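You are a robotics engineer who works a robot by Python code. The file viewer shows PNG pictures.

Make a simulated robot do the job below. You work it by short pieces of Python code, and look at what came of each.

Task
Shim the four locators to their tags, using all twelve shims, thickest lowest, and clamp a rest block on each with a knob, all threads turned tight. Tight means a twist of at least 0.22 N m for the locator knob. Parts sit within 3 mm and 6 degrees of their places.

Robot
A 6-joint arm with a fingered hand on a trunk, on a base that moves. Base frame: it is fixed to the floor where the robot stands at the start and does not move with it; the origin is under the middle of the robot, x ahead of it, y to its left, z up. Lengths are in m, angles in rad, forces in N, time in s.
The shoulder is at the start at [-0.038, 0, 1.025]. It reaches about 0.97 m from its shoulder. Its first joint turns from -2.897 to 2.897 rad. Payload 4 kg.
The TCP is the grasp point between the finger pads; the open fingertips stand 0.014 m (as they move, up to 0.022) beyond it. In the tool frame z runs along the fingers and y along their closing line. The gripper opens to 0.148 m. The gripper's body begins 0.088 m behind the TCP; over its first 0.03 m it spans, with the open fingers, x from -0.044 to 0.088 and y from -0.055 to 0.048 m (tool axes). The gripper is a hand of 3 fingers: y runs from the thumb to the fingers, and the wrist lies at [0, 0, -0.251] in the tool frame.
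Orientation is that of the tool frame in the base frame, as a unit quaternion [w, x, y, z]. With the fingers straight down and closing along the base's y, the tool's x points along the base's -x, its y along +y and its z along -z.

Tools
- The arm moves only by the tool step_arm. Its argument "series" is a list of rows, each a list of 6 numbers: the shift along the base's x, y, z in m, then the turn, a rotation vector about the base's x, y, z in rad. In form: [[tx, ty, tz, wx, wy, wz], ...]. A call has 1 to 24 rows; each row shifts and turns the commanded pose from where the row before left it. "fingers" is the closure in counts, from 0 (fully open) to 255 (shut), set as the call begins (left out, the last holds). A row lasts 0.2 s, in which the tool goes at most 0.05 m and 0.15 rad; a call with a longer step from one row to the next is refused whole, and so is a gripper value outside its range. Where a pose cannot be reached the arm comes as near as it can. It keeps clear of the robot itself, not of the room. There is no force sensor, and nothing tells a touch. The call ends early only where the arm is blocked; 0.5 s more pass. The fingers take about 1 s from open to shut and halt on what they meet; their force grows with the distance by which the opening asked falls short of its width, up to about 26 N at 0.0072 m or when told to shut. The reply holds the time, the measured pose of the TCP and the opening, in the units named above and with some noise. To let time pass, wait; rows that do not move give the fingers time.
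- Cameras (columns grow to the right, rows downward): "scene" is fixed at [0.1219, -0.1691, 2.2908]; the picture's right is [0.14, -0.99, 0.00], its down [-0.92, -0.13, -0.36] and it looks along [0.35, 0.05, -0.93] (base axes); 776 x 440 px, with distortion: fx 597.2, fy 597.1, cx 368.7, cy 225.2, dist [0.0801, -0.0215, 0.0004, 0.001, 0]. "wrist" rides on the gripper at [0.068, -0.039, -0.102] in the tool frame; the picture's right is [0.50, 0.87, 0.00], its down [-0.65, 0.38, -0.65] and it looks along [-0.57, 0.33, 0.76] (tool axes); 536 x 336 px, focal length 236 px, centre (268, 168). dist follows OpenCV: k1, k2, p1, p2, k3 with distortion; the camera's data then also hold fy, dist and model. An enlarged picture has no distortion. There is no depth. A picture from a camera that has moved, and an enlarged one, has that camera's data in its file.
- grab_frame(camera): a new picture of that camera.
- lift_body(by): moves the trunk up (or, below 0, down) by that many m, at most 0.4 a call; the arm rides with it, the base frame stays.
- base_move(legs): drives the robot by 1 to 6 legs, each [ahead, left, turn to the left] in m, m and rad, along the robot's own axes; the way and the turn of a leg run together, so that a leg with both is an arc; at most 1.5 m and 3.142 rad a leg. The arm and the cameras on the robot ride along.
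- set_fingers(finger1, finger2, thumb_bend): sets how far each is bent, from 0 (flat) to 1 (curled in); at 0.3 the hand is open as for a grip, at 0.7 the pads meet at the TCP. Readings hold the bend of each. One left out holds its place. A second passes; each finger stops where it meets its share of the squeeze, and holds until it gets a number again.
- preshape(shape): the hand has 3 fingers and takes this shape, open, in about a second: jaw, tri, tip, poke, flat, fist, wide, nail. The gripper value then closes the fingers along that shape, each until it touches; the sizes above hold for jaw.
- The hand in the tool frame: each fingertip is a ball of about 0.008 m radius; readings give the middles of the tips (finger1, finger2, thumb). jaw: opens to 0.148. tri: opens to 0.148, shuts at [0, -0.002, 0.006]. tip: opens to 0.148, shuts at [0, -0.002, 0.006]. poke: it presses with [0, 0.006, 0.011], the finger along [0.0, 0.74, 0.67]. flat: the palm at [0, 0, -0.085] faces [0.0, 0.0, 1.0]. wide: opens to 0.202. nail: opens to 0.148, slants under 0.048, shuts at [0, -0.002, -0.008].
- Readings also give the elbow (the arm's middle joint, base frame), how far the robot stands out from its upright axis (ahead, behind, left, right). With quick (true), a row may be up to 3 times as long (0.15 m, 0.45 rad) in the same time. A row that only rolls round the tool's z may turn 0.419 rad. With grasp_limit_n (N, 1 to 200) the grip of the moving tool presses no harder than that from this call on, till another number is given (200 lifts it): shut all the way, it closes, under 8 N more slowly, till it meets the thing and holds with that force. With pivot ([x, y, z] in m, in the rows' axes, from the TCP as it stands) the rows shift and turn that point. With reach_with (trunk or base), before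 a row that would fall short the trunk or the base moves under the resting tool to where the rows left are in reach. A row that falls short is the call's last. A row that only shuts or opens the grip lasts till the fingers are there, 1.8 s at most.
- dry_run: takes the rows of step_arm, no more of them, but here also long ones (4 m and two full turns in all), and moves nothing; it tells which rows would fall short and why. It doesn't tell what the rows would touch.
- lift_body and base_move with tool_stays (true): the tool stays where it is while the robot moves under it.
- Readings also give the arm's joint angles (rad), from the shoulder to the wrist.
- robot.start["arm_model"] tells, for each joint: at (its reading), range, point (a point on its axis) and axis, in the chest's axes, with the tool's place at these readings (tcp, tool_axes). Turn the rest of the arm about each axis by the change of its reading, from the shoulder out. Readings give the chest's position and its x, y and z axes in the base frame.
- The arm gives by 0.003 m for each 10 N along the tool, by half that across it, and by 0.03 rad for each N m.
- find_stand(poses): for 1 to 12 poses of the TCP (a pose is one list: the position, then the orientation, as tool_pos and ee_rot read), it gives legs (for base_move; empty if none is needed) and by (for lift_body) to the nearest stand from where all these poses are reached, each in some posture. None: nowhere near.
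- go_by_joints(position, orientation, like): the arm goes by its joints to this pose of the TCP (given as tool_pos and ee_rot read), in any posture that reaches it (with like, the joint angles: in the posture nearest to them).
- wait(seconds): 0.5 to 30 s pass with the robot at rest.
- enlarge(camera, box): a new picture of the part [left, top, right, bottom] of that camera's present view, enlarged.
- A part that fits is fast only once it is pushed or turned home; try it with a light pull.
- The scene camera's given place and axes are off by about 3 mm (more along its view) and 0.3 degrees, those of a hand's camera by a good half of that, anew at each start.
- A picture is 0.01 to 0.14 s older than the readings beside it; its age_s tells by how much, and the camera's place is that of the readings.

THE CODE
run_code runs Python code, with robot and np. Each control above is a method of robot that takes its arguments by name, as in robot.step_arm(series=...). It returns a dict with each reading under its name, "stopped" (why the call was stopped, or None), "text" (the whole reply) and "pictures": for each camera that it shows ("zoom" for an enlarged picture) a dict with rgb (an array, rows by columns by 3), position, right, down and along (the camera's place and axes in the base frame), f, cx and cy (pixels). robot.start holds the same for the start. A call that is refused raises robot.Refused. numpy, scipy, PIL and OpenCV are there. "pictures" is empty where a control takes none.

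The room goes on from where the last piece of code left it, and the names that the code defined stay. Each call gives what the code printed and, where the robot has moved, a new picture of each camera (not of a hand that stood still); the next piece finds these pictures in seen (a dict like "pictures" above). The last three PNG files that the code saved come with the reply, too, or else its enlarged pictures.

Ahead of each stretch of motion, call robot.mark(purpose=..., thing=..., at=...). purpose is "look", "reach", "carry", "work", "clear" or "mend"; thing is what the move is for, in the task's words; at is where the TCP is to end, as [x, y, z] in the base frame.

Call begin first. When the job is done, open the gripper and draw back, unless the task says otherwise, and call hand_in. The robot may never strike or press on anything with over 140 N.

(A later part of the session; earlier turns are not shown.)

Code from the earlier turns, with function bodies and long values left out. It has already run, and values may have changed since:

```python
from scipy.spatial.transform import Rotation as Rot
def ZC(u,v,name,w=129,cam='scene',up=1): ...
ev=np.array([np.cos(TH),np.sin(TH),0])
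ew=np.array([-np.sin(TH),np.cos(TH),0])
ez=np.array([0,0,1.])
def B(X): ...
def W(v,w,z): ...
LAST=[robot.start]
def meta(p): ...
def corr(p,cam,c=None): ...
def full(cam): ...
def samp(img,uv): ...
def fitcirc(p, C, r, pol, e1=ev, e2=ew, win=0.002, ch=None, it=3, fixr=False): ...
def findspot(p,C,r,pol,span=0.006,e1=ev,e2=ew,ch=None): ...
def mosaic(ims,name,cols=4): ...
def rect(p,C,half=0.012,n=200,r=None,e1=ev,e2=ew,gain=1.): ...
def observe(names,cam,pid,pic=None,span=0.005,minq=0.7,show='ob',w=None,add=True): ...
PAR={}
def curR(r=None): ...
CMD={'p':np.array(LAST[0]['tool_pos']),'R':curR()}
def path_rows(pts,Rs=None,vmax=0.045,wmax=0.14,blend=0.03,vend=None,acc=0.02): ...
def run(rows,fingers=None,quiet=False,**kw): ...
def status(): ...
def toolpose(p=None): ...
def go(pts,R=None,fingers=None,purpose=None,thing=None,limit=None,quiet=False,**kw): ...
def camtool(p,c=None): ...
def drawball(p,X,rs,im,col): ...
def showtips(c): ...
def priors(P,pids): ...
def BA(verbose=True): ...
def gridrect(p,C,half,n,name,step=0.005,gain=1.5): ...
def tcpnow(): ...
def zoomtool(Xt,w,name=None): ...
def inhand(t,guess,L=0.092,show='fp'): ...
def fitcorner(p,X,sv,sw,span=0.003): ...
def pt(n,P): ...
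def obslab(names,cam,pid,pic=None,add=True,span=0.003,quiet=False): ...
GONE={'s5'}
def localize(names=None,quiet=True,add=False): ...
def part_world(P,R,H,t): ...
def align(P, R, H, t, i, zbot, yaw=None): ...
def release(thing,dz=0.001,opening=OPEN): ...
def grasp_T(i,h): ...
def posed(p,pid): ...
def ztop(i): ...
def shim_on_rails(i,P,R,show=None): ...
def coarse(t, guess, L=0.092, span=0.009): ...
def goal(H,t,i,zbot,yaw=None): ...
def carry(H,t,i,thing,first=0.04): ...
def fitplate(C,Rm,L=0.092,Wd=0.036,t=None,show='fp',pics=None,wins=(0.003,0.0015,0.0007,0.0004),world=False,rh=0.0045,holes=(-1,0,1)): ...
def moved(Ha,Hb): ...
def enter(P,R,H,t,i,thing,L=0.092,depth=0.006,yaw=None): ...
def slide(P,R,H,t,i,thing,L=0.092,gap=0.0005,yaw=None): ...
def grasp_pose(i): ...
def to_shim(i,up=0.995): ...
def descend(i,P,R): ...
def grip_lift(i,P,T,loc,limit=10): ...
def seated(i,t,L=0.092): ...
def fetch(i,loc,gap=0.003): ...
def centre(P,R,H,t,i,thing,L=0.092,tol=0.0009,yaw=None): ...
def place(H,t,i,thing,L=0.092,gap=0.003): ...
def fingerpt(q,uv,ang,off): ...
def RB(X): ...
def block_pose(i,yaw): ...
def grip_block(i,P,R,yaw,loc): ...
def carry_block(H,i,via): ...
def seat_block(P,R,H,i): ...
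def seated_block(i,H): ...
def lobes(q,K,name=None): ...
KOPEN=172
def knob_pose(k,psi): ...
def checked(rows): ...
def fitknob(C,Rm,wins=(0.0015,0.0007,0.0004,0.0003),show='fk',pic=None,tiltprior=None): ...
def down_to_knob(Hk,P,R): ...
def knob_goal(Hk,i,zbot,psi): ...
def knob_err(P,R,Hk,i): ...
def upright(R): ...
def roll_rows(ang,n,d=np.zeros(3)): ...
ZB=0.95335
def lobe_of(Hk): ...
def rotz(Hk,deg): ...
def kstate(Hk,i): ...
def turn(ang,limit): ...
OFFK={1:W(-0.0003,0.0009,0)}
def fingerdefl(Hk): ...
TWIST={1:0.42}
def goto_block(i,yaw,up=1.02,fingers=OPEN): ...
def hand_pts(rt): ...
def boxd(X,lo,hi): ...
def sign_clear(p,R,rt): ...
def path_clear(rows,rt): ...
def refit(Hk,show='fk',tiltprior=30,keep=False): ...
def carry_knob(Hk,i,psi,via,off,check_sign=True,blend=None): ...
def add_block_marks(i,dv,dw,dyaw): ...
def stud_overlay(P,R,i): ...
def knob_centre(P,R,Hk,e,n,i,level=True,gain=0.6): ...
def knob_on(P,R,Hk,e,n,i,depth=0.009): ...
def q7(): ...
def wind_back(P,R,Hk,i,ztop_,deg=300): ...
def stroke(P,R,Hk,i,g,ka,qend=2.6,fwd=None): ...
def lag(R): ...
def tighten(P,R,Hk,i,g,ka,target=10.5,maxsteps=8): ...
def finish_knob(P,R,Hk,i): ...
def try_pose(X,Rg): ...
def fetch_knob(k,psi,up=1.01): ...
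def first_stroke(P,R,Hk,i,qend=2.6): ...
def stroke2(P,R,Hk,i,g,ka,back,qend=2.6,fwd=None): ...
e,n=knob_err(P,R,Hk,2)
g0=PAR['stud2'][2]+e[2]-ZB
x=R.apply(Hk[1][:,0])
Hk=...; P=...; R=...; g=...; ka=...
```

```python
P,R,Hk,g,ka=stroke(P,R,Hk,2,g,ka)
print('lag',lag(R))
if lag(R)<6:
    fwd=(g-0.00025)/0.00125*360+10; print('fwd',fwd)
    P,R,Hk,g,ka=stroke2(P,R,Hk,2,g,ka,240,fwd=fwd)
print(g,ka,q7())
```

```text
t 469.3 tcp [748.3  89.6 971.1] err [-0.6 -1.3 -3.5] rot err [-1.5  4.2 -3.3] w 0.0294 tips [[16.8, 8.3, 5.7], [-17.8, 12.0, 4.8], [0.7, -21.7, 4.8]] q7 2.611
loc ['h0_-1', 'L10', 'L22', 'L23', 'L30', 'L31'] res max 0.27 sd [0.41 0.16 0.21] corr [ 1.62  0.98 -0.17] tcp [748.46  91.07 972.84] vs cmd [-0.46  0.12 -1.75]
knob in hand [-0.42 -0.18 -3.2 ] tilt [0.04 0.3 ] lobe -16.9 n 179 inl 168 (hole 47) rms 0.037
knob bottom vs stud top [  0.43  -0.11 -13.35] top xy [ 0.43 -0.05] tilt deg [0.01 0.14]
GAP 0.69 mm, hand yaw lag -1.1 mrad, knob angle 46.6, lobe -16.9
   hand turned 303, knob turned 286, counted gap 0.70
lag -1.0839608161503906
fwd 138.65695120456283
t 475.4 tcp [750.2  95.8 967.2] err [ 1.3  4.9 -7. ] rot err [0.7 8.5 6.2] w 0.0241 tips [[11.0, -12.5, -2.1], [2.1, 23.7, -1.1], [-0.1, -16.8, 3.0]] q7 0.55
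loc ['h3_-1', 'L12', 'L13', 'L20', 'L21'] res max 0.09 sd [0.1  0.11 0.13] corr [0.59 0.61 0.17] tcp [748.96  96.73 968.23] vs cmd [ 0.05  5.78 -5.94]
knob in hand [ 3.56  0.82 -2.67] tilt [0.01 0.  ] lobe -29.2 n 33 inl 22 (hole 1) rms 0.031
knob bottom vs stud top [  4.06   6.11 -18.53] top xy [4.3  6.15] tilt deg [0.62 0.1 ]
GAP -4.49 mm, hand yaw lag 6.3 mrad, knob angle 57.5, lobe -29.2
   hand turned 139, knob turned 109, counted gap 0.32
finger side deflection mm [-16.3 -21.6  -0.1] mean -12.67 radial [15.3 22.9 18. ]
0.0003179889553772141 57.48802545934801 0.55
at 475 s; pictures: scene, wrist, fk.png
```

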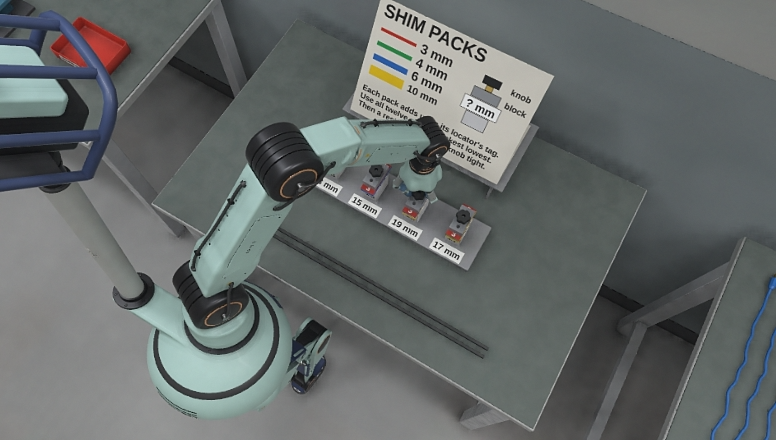

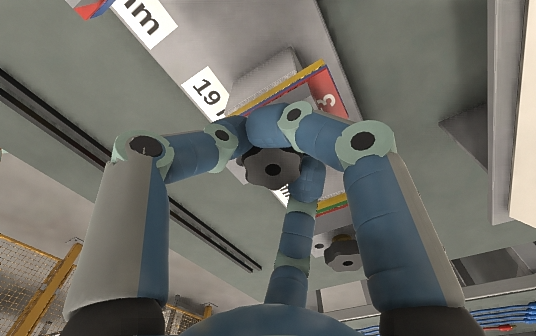

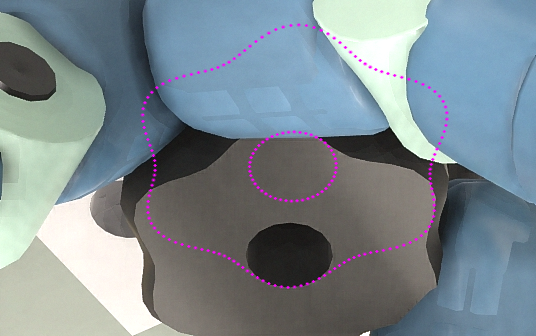

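```python
print(LAST[0]['text'])
from PIL import Image
p=robot.enlarge(camera='wrist',box=[190,90,350,220])['pictures']['zoom']; Image.fromarray(p['rgb']).save('z1.png')
p=robot.enlarge(camera='scene',box=[370,160,480,240])['pictures']['zoom']; Image.fromarray(p['rgb']).save('z2.png')
```

```text
time_s: 475.4
tool_pos: [0.7291, -0.2011, 0.9672]
ee_rot: [-0.001, 0.999, 0.05, -0.005]
gripper_width: 0.0241
shape: jaw
bend: [0.73, 0.7, 0.63]
fingertips: [[0.011, -0.0125, -0.0021], [0.0021, 0.0237, -0.0011], [-0.0001, -0.0168, 0.003]]
joint angles: [0.48, 0.412, 0.0, 1.695, 0.08, 0.909, 0.55]
elbow: [0.5508, 0.0324, 1.4022]
joints allow a turn about the tool's z of: [2.443, -3.491]
trunk travel left (down, up): [-0.255, 0.062]
robot x, y, heading: [0.4172, 0.1823, -0.4]
stands out: [0.503, 0.289, 0.359, 0.292]
chest position: [0.3615, 0.2041, 1.1082]
chest axes: [[0.9117, -0.3817, -0.152], [0.3861, 0.9224, -0.0008], [0.1405, -0.058, 0.9884]]
at 475 s; pictures: z1.png, z2.png
```

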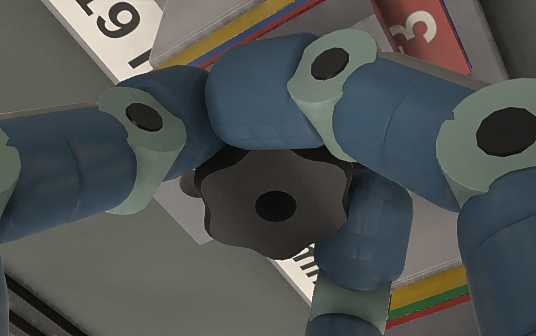

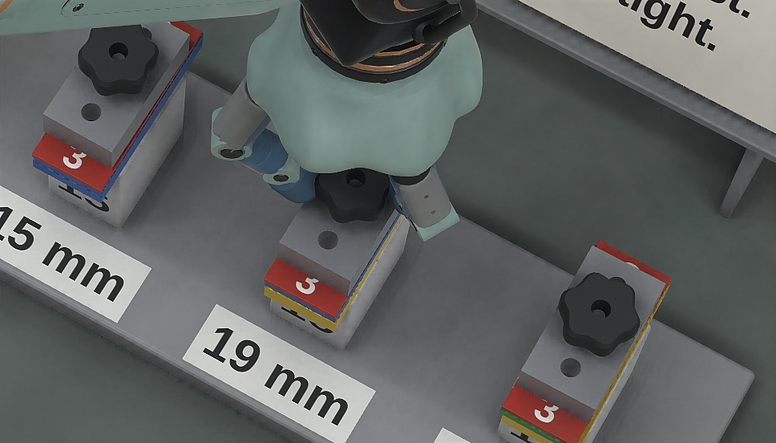

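```python
y0=lag(R); a0=q7()
robot.mark(purpose='mend',thing='knob',at=[float(a) for a in CMD['p']])
run([[0]*6,[0]*6],fingers=160)
P,R=localize()
C0=R.inv().apply(W(*PAR['stud2'][:2],ZB+0.0223)-P); print(C0*1000)
P,R,Hk,gap,ka2=kstate((C0,np.diag([1.,-1,-1])),2)
print('spring back',(y0-lag(R))/30,(q7()-a0)/0.03,'ka before stroke 46.6, now',ka2, 'turned mod 60',(46.6-ka2)%60)
```

```text
t 476.7 tcp [745.8  91.1 970.7] err [-3.1  0.1 -3.5] rot err [-5.5  3.6  5.8] w 0.0548 tips [[31.6, 18.6, 5.9], [-30.6, 17.5, 6.2], [0.2, -35.3, 5.4]] q7 0.545
loc ['h3_-1', 'h3_1', 'h2_1', 'L12', 'L13', 'L20', 'L21', 'L33'] res max 0.12 sd [0.1  0.1  0.11] corr [-0.56  0.33 -0.04] tcp [745.34  91.78 971.72] vs cmd [-3.58  0.83 -2.45]
[ 2.3911  1.5866 -3.9434]
loc ['h3_-1', 'h3_1', 'h2_1', 'L12', 'L13', 'L20', 'L21', 'L33'] res max 0.12 sd [0.1  0.1  0.11] corr [-0.56  0.33 -0.04] tcp [745.34  91.78 971.72] vs cmd [-3.58  0.84 -2.44]
knob in hand [ 2.67  1.37 -4.07] tilt [-0.52  0.25] lobe 23.4 n 192 inl 189 (hole 48) rms 0.036
knob bottom vs stud top [  0.16   0.33 -13.61] top xy [0.15 0.32] tilt deg [-0.03 -0.01]
GAP 0.42 mm, hand yaw lag 5.5 mrad, knob angle 4.8, lobe 23.4
spring back 0.02553077683933885 -0.16666666666666682 ka before stroke 46.6, now 4.849858043753884 turned mod 60 41.75014195624612
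at 477 s; pictures: scene, wrist, fk.png
```

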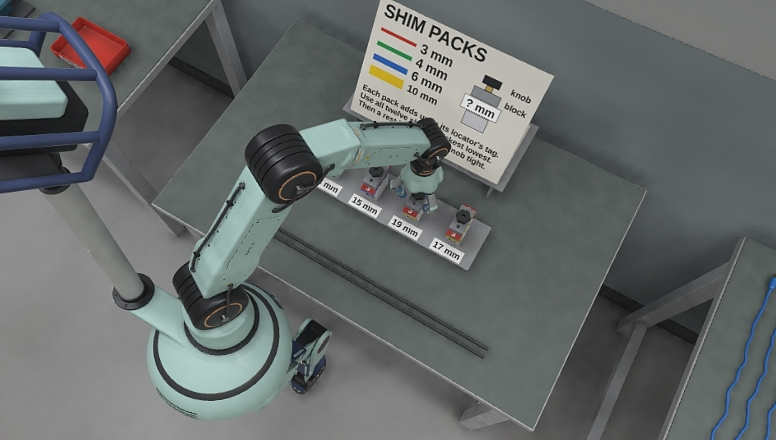

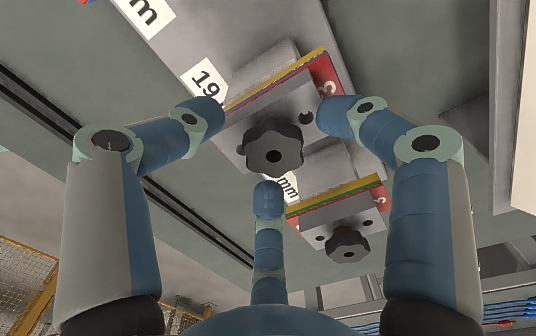

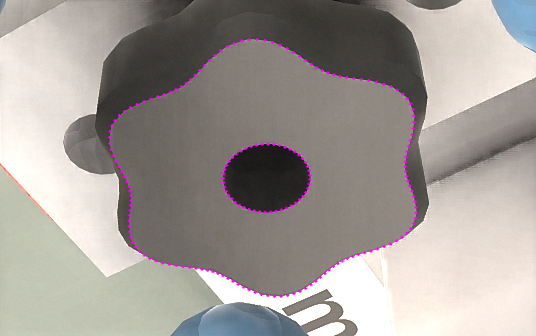

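```python
ka=ka2; g=0.00040
ang=np.radians(120-lobe_of(Hk)); n=int(np.ceil(ang/0.415))
d=W(0.0012,-0.0001,0.0012)
robot.mark(purpose='mend',thing='knob',at=[float(a) for a in CMD['p']+d])
run(roll_rows(-ang,n,d),fingers=KOPEN)
P,R=localize(); C0=R.inv().apply(W(*PAR['stud2'][:2],ZB+0.0223)-P)
P,R,Hk,gap,ka2=kstate((C0,np.diag([1.,-1,-1])),2)
print('free lag',lag(R), 'knob-P',B(R.apply(Hk[0]))*1000)
```

```text
t 478.1 tcp [746.5  90.4 972.7] err [-3.6 -0.4 -2.7] rot err [ 1.1 -6.1  2.7] w 0.048 tips [[27.8, 15.6, 5.9], [-27.5, 16.0, 5.0], [0.4, -31.9, 5.8]] q7 -1.148
loc ['L22', 'L23', 'L30', 'L31', 'L32', 'L33'] res max 0.07 sd [0.11 0.13 0.22] corr [0.04 0.74 0.56] tcp [746.59  91.38 973.08] vs cmd [-3.53  0.54 -2.28]
loc ['L22', 'L23', 'L30', 'L31', 'L32', 'L33'] res max 0.07 sd [0.11 0.13 0.22] corr [0.04 0.74 0.55] tcp [746.59  91.38 973.08] vs cmd [-3.52  0.54 -2.29]
knob in hand [-0.44  1.14 -2.9 ] tilt [-0.14  0.07] lobe -0.1 n 189 inl 177 (hole 48) rms 0.040
knob bottom vs stud top [ -0.41   0.13 -13.4 ] top xy [-0.44  0.12] tilt deg [-0.09 -0.01]
GAP 0.63 mm, hand yaw lag 2.6 mrad, knob angle 4.8, lobe -0.1
free lag 2.6359792467429872 knob-P [1.1792 0.2867 2.907 ]
at 478 s; pictures: scene, wrist, fk.png
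```

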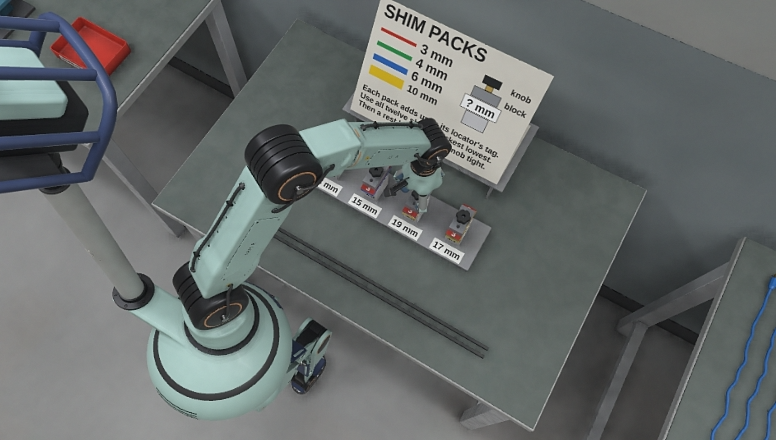

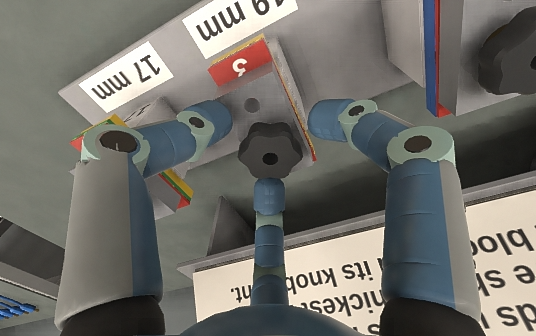

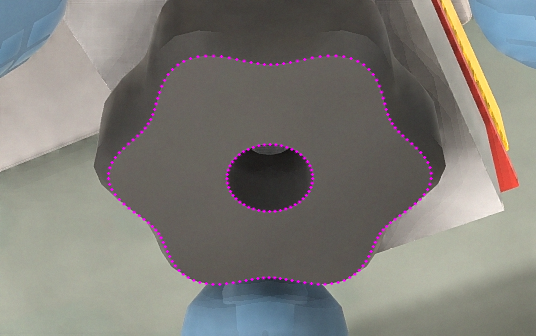

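```python
robot.mark(purpose='work',thing='knob',at=[float(a) for a in CMD['p']])
run([[0]*6,[0]*6]+roll_rows(np.radians(60),5,W(0.0003,0,-0.0002)),fingers=255,grasp_limit_n=200)
P,R,Hk,gap,ka2=kstate((np.array([0,0,-0.003]),Hk[1]),2)
d=(ka-ka2)%60; d+=60*np.round((60-8-d)/60); g-=d/360*0.00125; ka=ka2
print('knob turned',d,'counted',g*1000); fingerdefl(Hk)
```

```text
t 480.6 tcp [747.7  93.7 971.3] err [-2.8  2.8 -3.9] rot err [-2.4  0.7 16.8] w 0.0278 tips [[18.2, -1.1, 3.2], [-10.7, 21.0, 4.3], [0.3, -19.6, 4.2]] q7 -0.101
loc ['h3_-1', 'L20', 'L21', 'L32', 'L33'] res max 0.14 sd [0.13 0.12 0.14] corr [-0.4   0.36  1.  ] tcp [746.81  93.98 971.47] vs cmd [-3.61  3.14 -3.7 ]
knob in hand [-1.33  2.05 -4.35] tilt [-0.45 -0.05] lobe 8.4 n 191 inl 183 (hole 48) rms 0.040
knob bottom vs stud top [ -0.06   0.44 -13.57] top xy [-0.09  0.4 ] tilt deg [-0.07 -0.1 ]
GAP 0.47 mm, hand yaw lag 15.7 mrad, knob angle 57.0, lobe 8.4
knob turned 67.85076928636008 counted 0.16440705108902753
finger side deflection mm [-10.1 -12.8   0.3] mean -7.53 radial [19.8 21.1 21.7]
at 481 s; pictures: scene, wrist, fk.png
```

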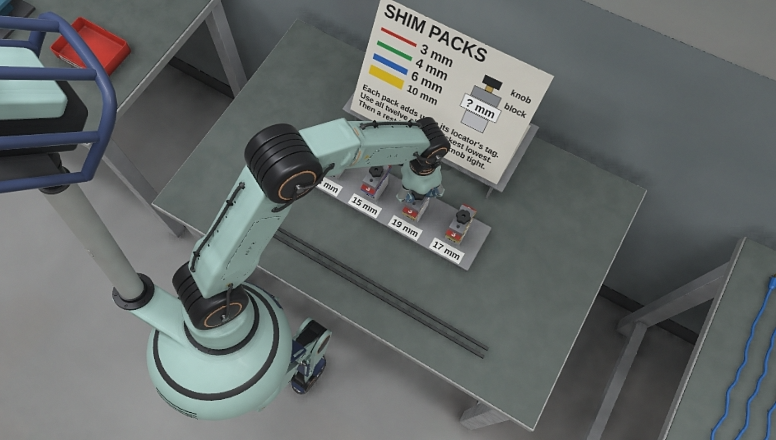

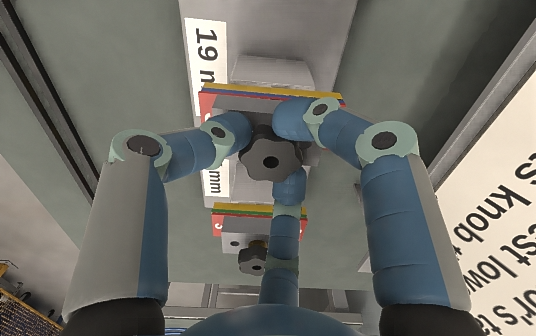

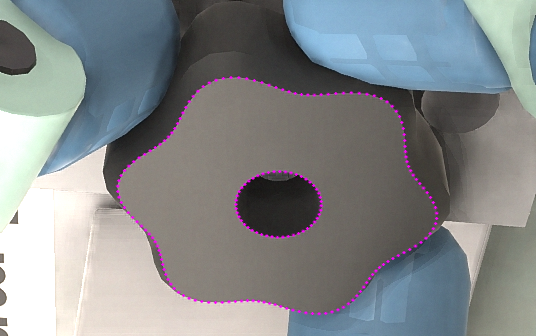

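```python
g=0.0
j0=LAST[0]['text']; print([l for l in j0.split('\n') if 'joint angles' in l or 'bend' in l])
run(roll_rows(np.radians(10),3))
P,R,Hk,gap,ka2=kstate(Hk,2); print('knob turned',(ka-ka2+10)%60-10); ka=ka2; fingerdefl(Hk)
print([l for l in LAST[0]['text'].split('\n') if 'joint angles' in l or 'bend' in l])
```

```text
['bend: [0.67, 0.64, 0.62]', 'joint angles: [0.485, 0.405, 0.0, 1.698, 0.082, 0.906, -0.101]']
t 481.7 tcp [747.5  95.9 969.3] err [-2.9  5.  -5.9] rot err [1.  4.  8.4] w 0.0276 tips [[17.0, -1.4, 1.7], [-9.3, 21.6, 4.0], [-0.4, -18.3, 4.2]] q7 0.082
loc ['h3_-1', 'L20', 'L21', 'L33'] res max 0.18 sd [0.13 0.13 0.16] corr [0.17 0.07 0.54] tcp [748.54  95.95 971.1 ] vs cmd [-1.88  5.11 -4.06]
knob in hand [-3.52  2.12 -4.61] tilt [-0.34 -0.19] lobe 0.7 n 188 inl 181 (hole 47) rms 0.037
knob bottom vs stud top [  0.07   0.35 -13.66] top xy [0.07 0.32] tilt deg [-0.01 -0.08]
GAP 0.37 mm, hand yaw lag 7.9 mrad, knob angle 54.3, lobe 0.7
knob turned 2.7255306547137508
finger side deflection mm [ -9.7 -14.1  -0.4] mean -8.06 radial [20.8 20.3 20.7]
['bend: [0.68, 0.64, 0.63]', 'joint angles: [0.482, 0.408, 0.0, 1.693, 0.084, 0.911, 0.082]']
at 482 s; pictures: scene, wrist, fk.png
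```

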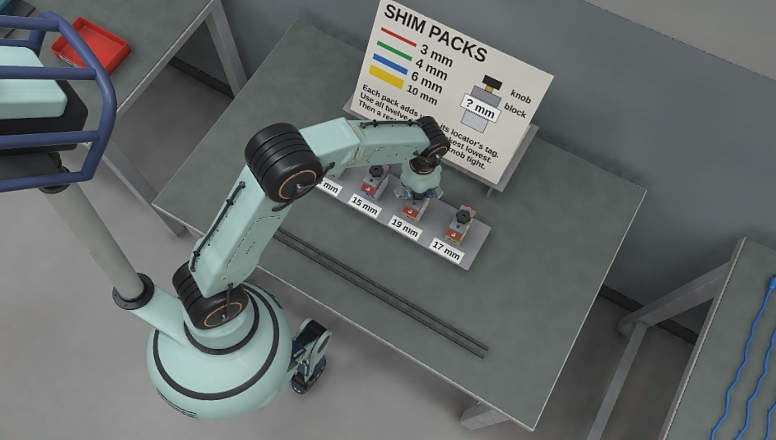

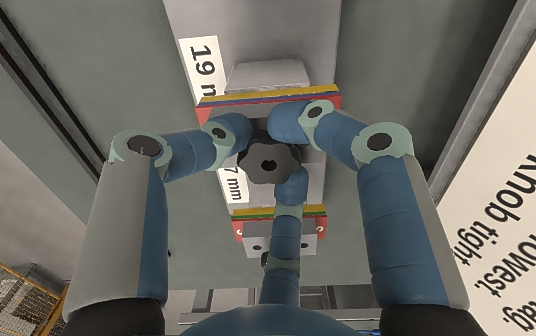

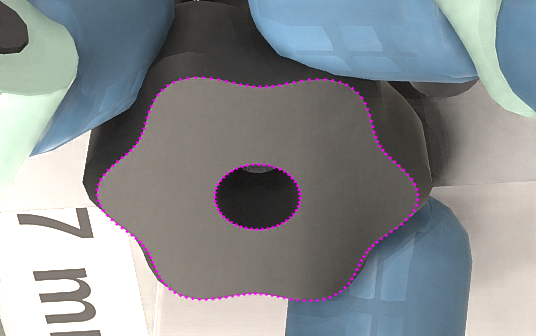

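```python
y0=lag(R); a0=q7(); J0=[l for l in LAST[0]['text'].split('\n') if 'joint angles' in l]
robot.mark(purpose='mend',thing='knob',at=[float(a) for a in CMD['p']])
run([[0]*6,[0]*6],fingers=KOPEN)
P,R=localize(); C0=R.inv().apply(W(*PAR['stud2'][:2],ZB+0.0223)-P)
P,R,Hk,gap,ka2=kstate((C0,np.diag([1.,-1,-1])),2)
print('spring back',(y0-lag(R))/30,(q7()-a0)/0.03,'ka',ka,ka2,'knob-P',B(R.apply(Hk[0]))*1000)
print(J0,[l for l in LAST[0]['text'].split('\n') if 'joint angles' in l])
```

```text
t 483.1 tcp [748.4  90.7 972.4] err [-2.1 -0.1 -2.8] rot err [-1.9 -1.9  2.4] w 0.0481 tips [[28.5, 15.4, 6.1], [-27.2, 16.2, 5.9], [0.3, -32.0, 6.1]] q7 0.082
loc ['h3_1', 'h2_-1', 'L20', 'L21', 'L33'] res max 0.31 sd [0.11 0.14 0.14] corr [-0.09  1.13 -0.64] tcp [747.51  91.8  973.07] vs cmd [-2.91  0.96 -2.09]
loc ['h3_1', 'h2_-1', 'L20', 'L21', 'L33'] res max 0.32 sd [0.11 0.14 0.14] corr [-0.09  1.15 -0.64] tcp [747.51  91.81 973.08] vs cmd [-2.91  0.97 -2.08]
knob in hand [ 0.47  0.26 -2.8 ] tilt [-0.32 -0.03] lobe -0.3 n 189 inl 177 (hole 48) rms 0.038
knob bottom vs stud top [ -0.15   0.51 -13.5 ] top xy [-0.22  0.51] tilt deg [-0.19 -0.02]
GAP 0.53 mm, hand yaw lag 1.6 mrad, knob angle 54.9, lobe -0.3
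spring back 0.21149191674533221 0.0 ka 54.27355810268006 54.88603216113151 knob-P [0.4873 0.2407 2.7981]
['joint angles: [0.482, 0.408, 0.0, 1.693, 0.084, 0.911, 0.082]'] ['joint angles: [0.489, 0.407, 0.0, 1.689, 0.084, 0.913, 0.082]']
at 483 s; pictures: scene, wrist, fk.png
```

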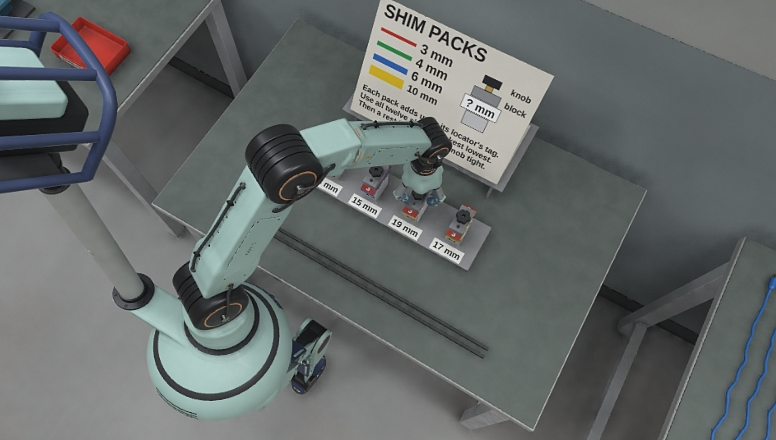

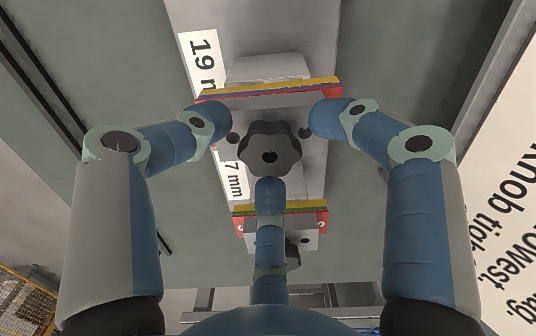

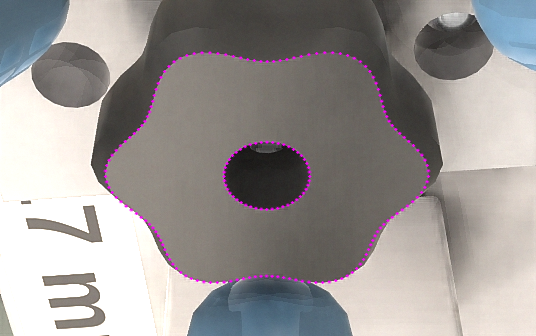

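```python
ka=ka2
robot.mark(purpose='work',thing='knob',at=[float(a) for a in CMD['p']])
run([[0]*6]*8,fingers=255,grasp_limit_n=200)
P,R,Hk,gap,ka2=kstate(Hk,2); fingerdefl(Hk); qb=q7(); yb=lag(R); print('base',qb,yb,ka2)
run(roll_rows(np.radians(15),4))
P,R,Hk,gap,ka2=kstate(Hk,2); print('knob turned',(ka-ka2+10)%60-10, 'joint lag',(qb+np.radians(15)-q7())*1000); ka=ka2; fingerdefl(Hk); tot=15
```

```text
t 485.5 tcp [747.6  92.8 971.2] err [-2.8  1.9 -4. ] rot err [-0.6  0.6  0.5] w 0.0308 tips [[18.1, 10.4, 5.0], [-20.5, 10.9, 5.2], [-1.0, -20.1, 4.4]] q7 0.082
loc ['h3_1', 'L20', 'L21', 'L33'] res max 0.03 sd [0.1  0.11 0.13] corr [0.39 0.18 0.34] tcp [746.93  92.5  972.3 ] vs cmd [-3.49  1.65 -2.87]
knob in hand [ 0.29  1.23 -3.35] tilt [-0.31 -0.17] lobe -0.3 n 190 inl 181 (hole 48) rms 0.037
knob bottom vs stud top [ -0.05   0.48 -13.74] top xy [-0.11  0.48] tilt deg [-0.16  0.02]
GAP 0.30 mm, hand yaw lag 0.6 mrad, knob angle 54.9, lobe -0.3
finger side deflection mm [-0.   0.8 -1. ] mean -0.08 radial [20.  22.9 21.4]
base 0.082 0.5986418515582301 54.863843808902644
t 486.7 tcp [747.4  92.4 971.1] err [-3.   1.6 -4.1] rot err [-1.4  3.2  7.5] w 0.0304 tips [[21.2, 9.4, 4.6], [-16.6, 13.6, 5.3], [-0.3, -19.9, 5.3]] q7 0.339
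loc ['h3_1', 'L13', 'L20', 'L21'] res max 0.08 sd [0.11 0.11 0.13] corr [-1.37 -0.35  0.51] tcp [746.77  92.24 972.23] vs cmd [-3.64  1.39 -2.93]
knob in hand [ 0.92  1.09 -3.31] tilt [-0.33 -0.08] lobe -14.6 n 190 inl 180 (hole 48) rms 0.037
knob bottom vs stud top [ -0.02   0.43 -13.85] top xy [-0.02  0.46] tilt deg [0.01 0.07]
GAP 0.19 mm, hand yaw lag 7.7 mrad, knob angle 54.6, lobe -14.6
knob turned 0.3111167973747726 joint lag 4.799387799149402
finger side deflection mm [-2.5 -3.5 -0.3] mean -2.08 radial [21.9 21.5 21. ]
at 487 s; pictures: scene, wrist, fk.png
```

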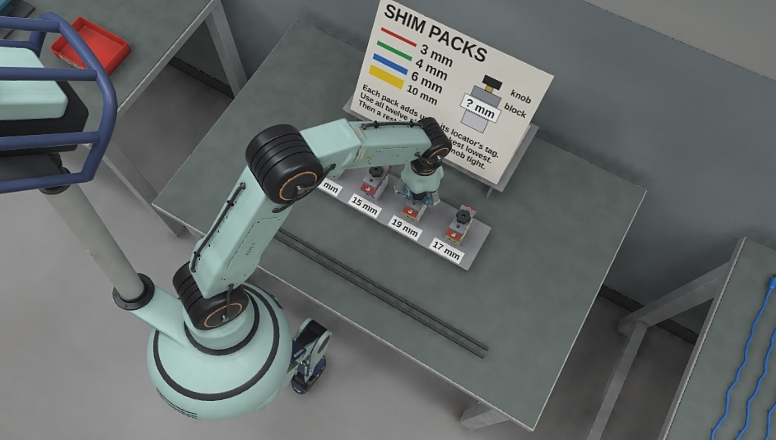

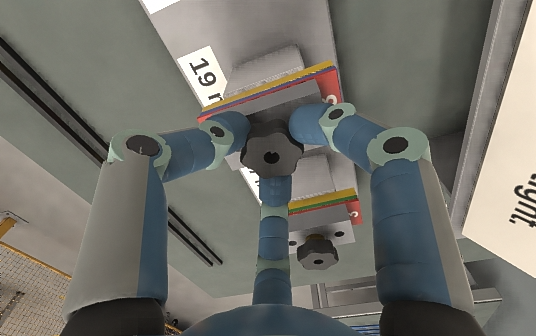

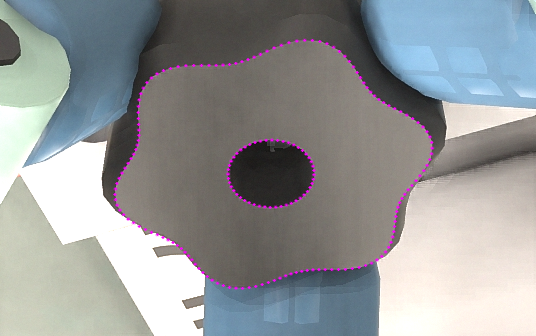

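```python
def more(deg,n=3):
    global P,R,Hk,ka,tot
    run(roll_rows(np.radians(deg),n)); tot+=deg
    P,R,Hk,gap,ka2=kstate(Hk,2); print('knob turned',(ka-ka2+10)%60-10, 'joint lag',(qb+np.radians(tot)-q7())*1000,'yaw lag',lag(R)-yb); ka=ka2; fingerdefl(Hk)
more(10)
```

```text
t 488.4 tcp [747.8  92.6 971.4] err [-2.6  1.8 -3.8] rot err [-2.6  3.3 16.9] w 0.0303 tips [[20.1, 8.5, 4.0], [-16.3, 13.4, 4.6], [-0.3, -19.9, 5.3]] q7 0.508
loc ['h3_-1', 'h3_1', 'L13', 'L20', 'L21'] res max 0.10 sd [0.1  0.12 0.12] corr [-0.66  1.86  0.86] tcp [746.99  92.78 972.52] vs cmd [-3.43  1.94 -2.64]
knob in hand [ 0.64  1.15 -3.06] tilt [-0.42 -0.03] lobe -22.9 n 191 inl 187 (hole 48) rms 0.035
knob bottom vs stud top [ -0.05   0.55 -13.8 ] top xy [-0.08  0.59] tilt deg [-0.07  0.11]
GAP 0.23 mm, hand yaw lag 16.8 mrad, knob angle 53.4, lobe -22.9
knob turned 1.1865907431247606 joint lag 10.332312998582394 yaw lag 16.156029336167865
finger side deflection mm [-2.7 -3.5 -0.3] mean -2.15 radial [20.8 20.9 21.1]
at 488 s; pictures: scene, wrist, fk.png
```

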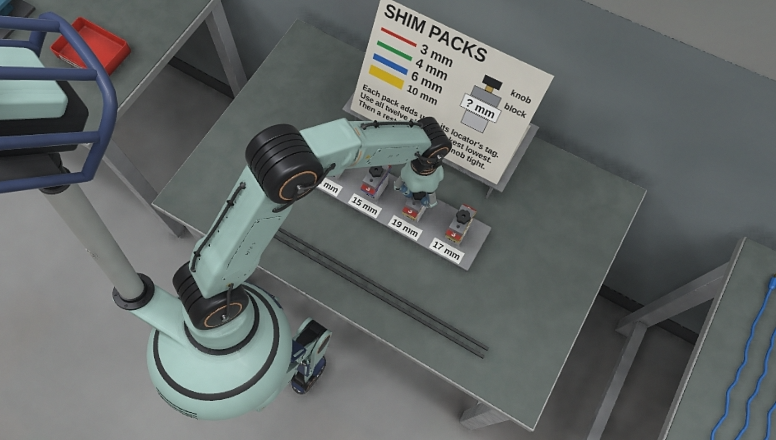

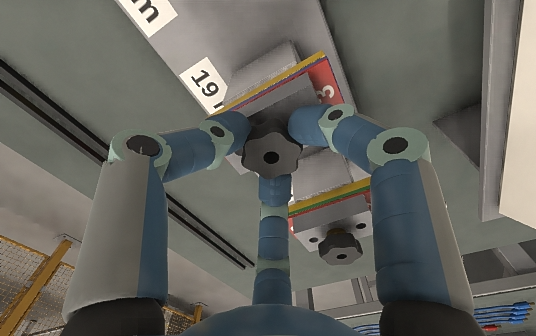

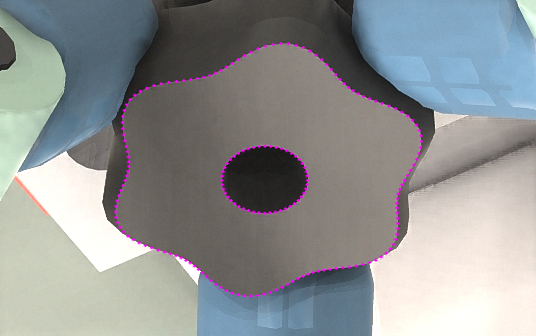

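```python
P,R,Hk,ka2=finish_knob(P,R,Hk,2); print(ka,ka2,TWIST)
```

```text
t 490.2 tcp [747.4  91.1 971.4] err [-3.1  0.2 -3.8] rot err [-3.4  2.8  2.8] w 0.0551 tips [[31.0, 17.1, 6.4], [-30.0, 16.8, 4.8], [-0.2, -36.6, 5.7]] q7 0.52
loc ['h3_-1', 'h3_1', 'h2_1', 'L13', 'L20', 'L21'] res max 0.07 sd [0.1  0.1  0.11] corr [ 0.31  0.77 -0.88] tcp [747.62  91.89 973.4 ] vs cmd [-2.79  1.04 -1.77]
knob in hand [ 0.64  0.31 -2.4 ] tilt [-0.4   0.18] lobe -22.6 n 192 inl 189 (hole 48) rms 0.036
knob bottom vs stud top [  0.12   0.41 -13.59] top xy [0.12 0.4 ] tilt deg [ 0.01 -0.03]
GAP 0.44 mm, hand yaw lag 2.6 mrad, knob angle 52.2, lobe -22.6
twist from spring-back 0.47 N m (joint reading 0.40)
53.38832462063198 52.23430768905253 {1: 0.42, 3: np.float64(0.4383381914583382), 0: np.float64(0.49009535392460635), 2: np.float64(0.4719172613965822)}
at 490 s; pictures: scene, wrist, fk.png
```

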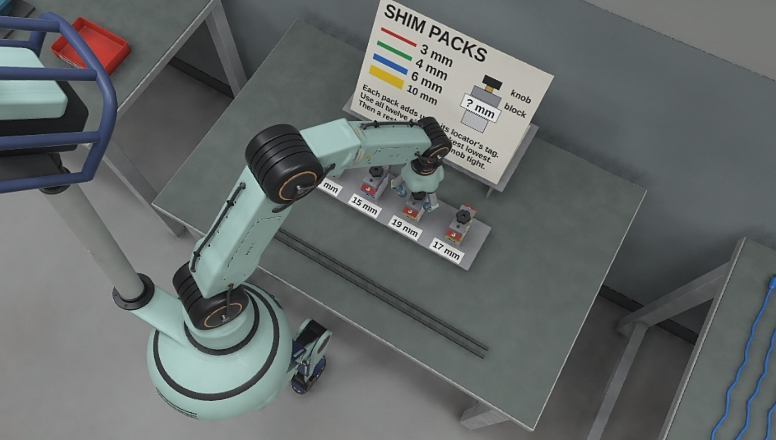

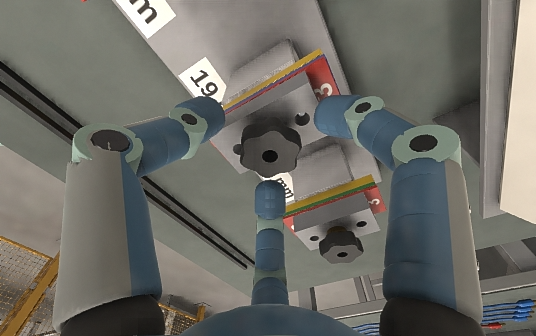

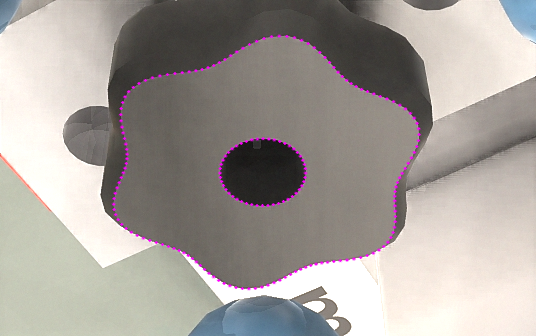

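```python
c=full('wrist'); al=B(np.array(c['along'])); print('cam az',np.degrees(np.arctan2(al[1],al[0])))
pb=B(CMD['p']); end=W(0.60,0.33,1.07)
rows=path_rows([W(pb[0],pb[1],1.045),end],None,blend=[0.04],acc=0.017,vend=0.01)
checked(rows); print(path_clear(rows,0.09).round(), [round(1000*float(q[2]),1) for q in rows], [round(1000*float(np.hypot(q[0],q[1])),1) for q in rows])
```

```text
cam az -120.39361044565537
[ 15.  30.  54.  77.  99. 122. 144. 166. 179. 184.] [16.2, 32.1, 24.4, 4.0, 3.8, 3.8, 3.8, 3.7, 2.3, 0.8] [0.0, 2.8, 32.3, 42.6, 42.7, 42.7, 42.7, 41.7, 25.6, 9.5]
at 490 s; pictures: scene, wrist
```

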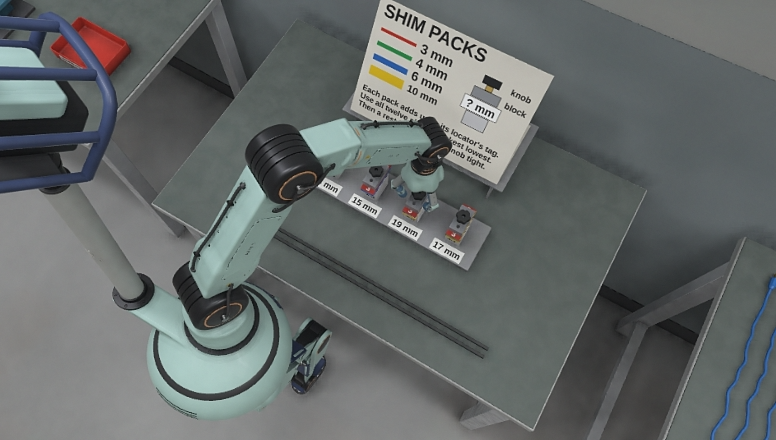

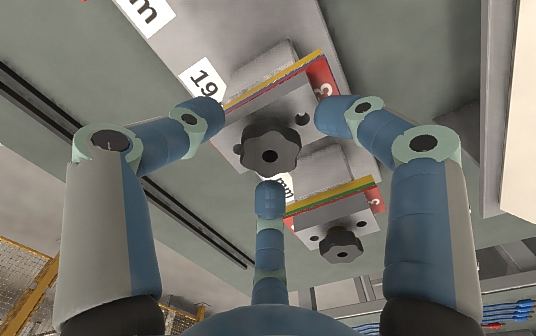

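```python
Rend=Rot.from_rotvec(ez*np.radians(55))*CMD['R']
rows=path_rows([W(pb[0],pb[1],1.045),end],Rend,blend=[0.04],acc=0.017,vend=0.01)
rv=np.sum(rows,axis=0)[3:]; n=len(rows); wts=np.array([0,0.4]+[1]*(n-4)+[0.7,0.3],float); wts/=wts.sum()
for q_,w_ in zip(rows,wts): q_[3:]=(rv*w_).tolist()
print(max(np.linalg.norm(q[3:]) for q in rows)); checked(rows); c=path_clear(rows,0.09); print(c.round()); assert c.min()>10
robot.mark(purpose='clear',thing='knob',at=[float(a) for a in end])
run(rows,fingers=0)
ZC(355,178,'f1',w=130,up=1); ZC(440,220,'f2',w=130,up=1)
```

```text
0.12972041737795686
[ 15.  30.  56.  81. 108. 136. 165. 196. 218. 228.]
t 492.6 tcp [ 597.9  331.5 1067.1] err [-2.1  1.5 -2.9] rot err [-0.6 -5.2  0.1] w 0.1481 tips [[71.4, 41.2, 5.7], [-70.6, 41.5, 6.4], [0.6, -81.3, 6.0]] q7 0.115
at 493 s; pictures: scene, wrist, f1.png, f2.png
```

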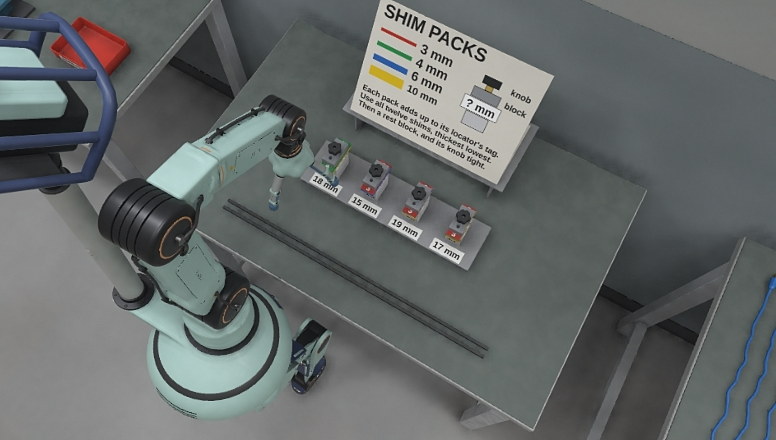

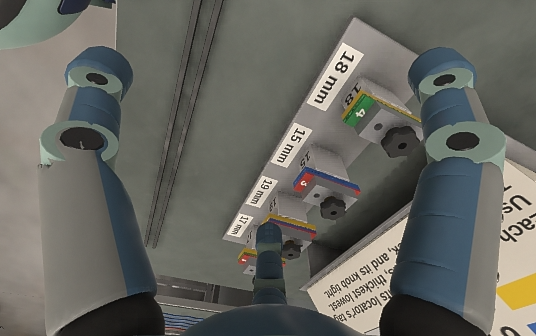

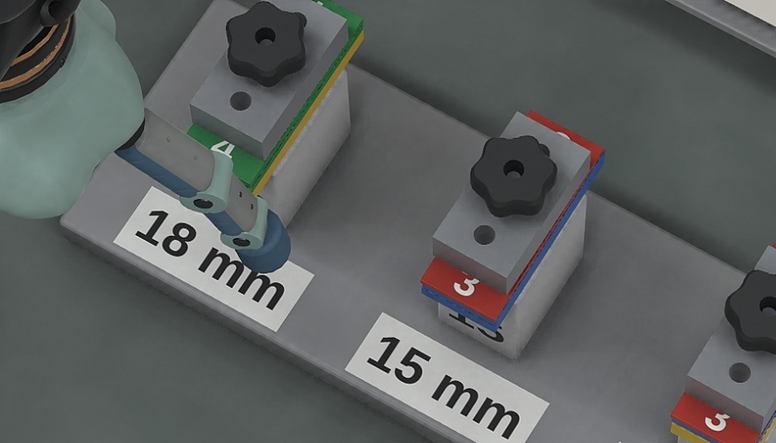

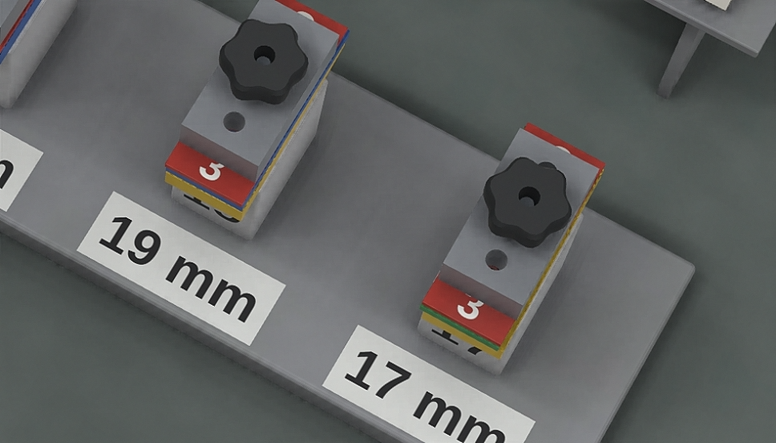

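```python
for nm,(u,v,w) in {'g1':(385,128,110),'g2':(328,192,95),'g3':(280,245,90)}.items():
    p=ZC(u,v,None,w=w,cam='wrist'); im=Image.fromarray(p['rgb']).rotate(180); im=im.resize((im.width*2,im.height*2),Image.BICUBIC); im.save(nm+'.png')
```

```text
at 493 s; pictures: g1.png, g2.png, g3.png
```

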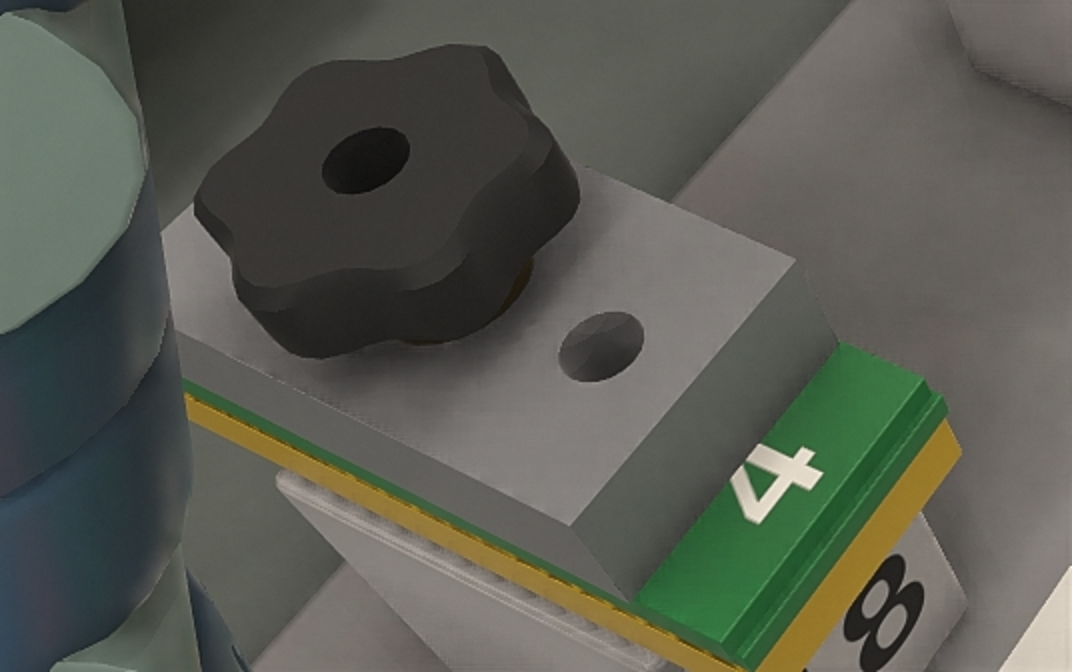

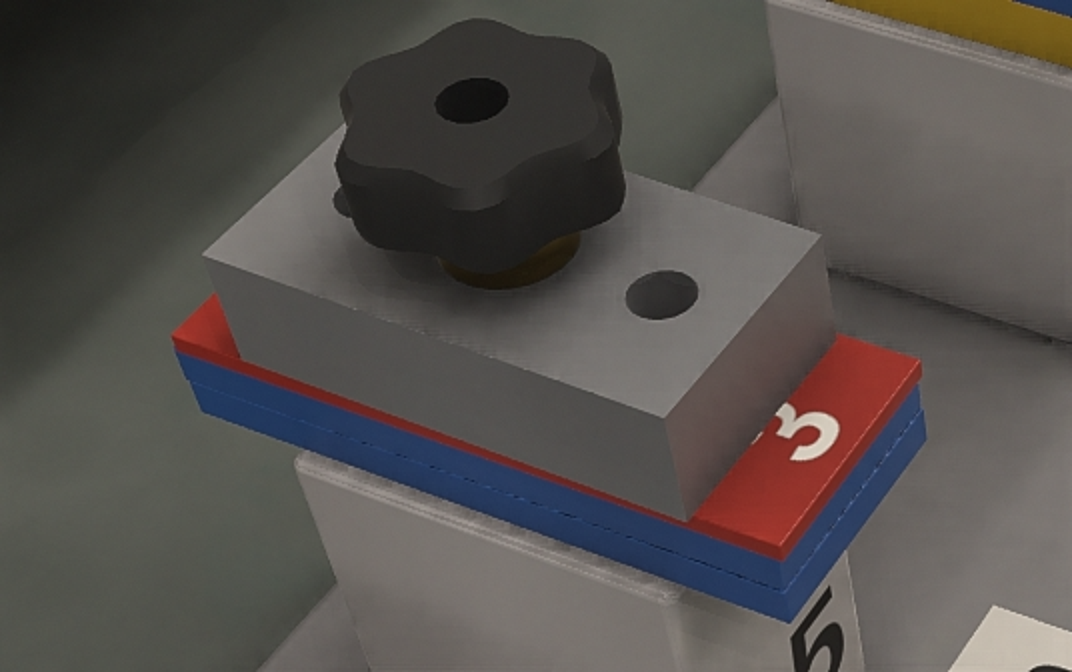

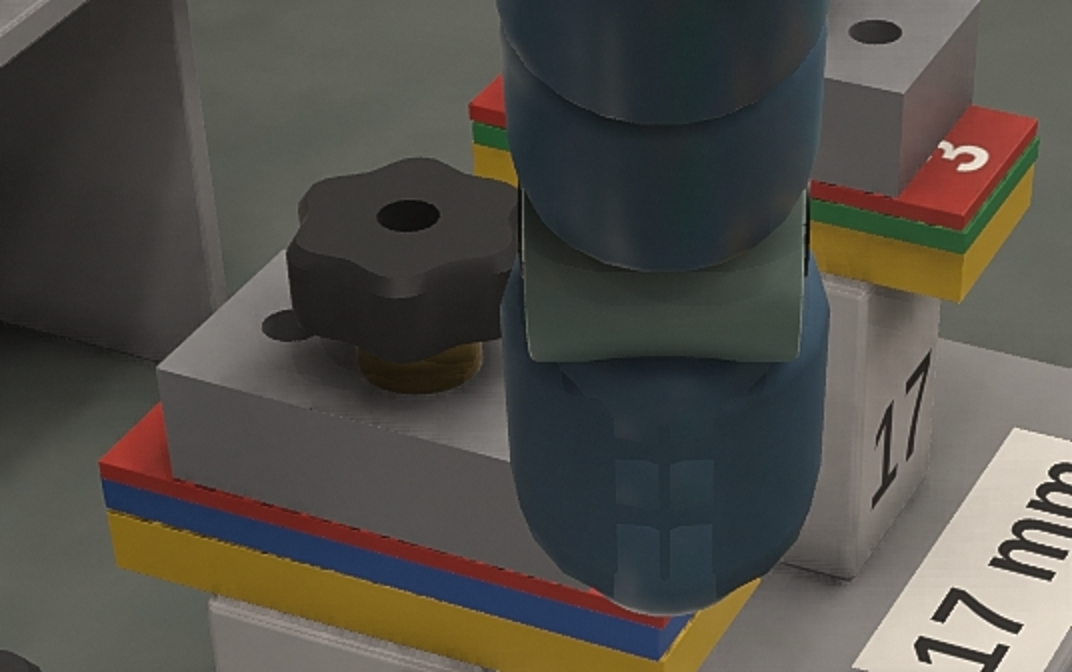

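Request:
hand_in()

```text
Handed in.
```

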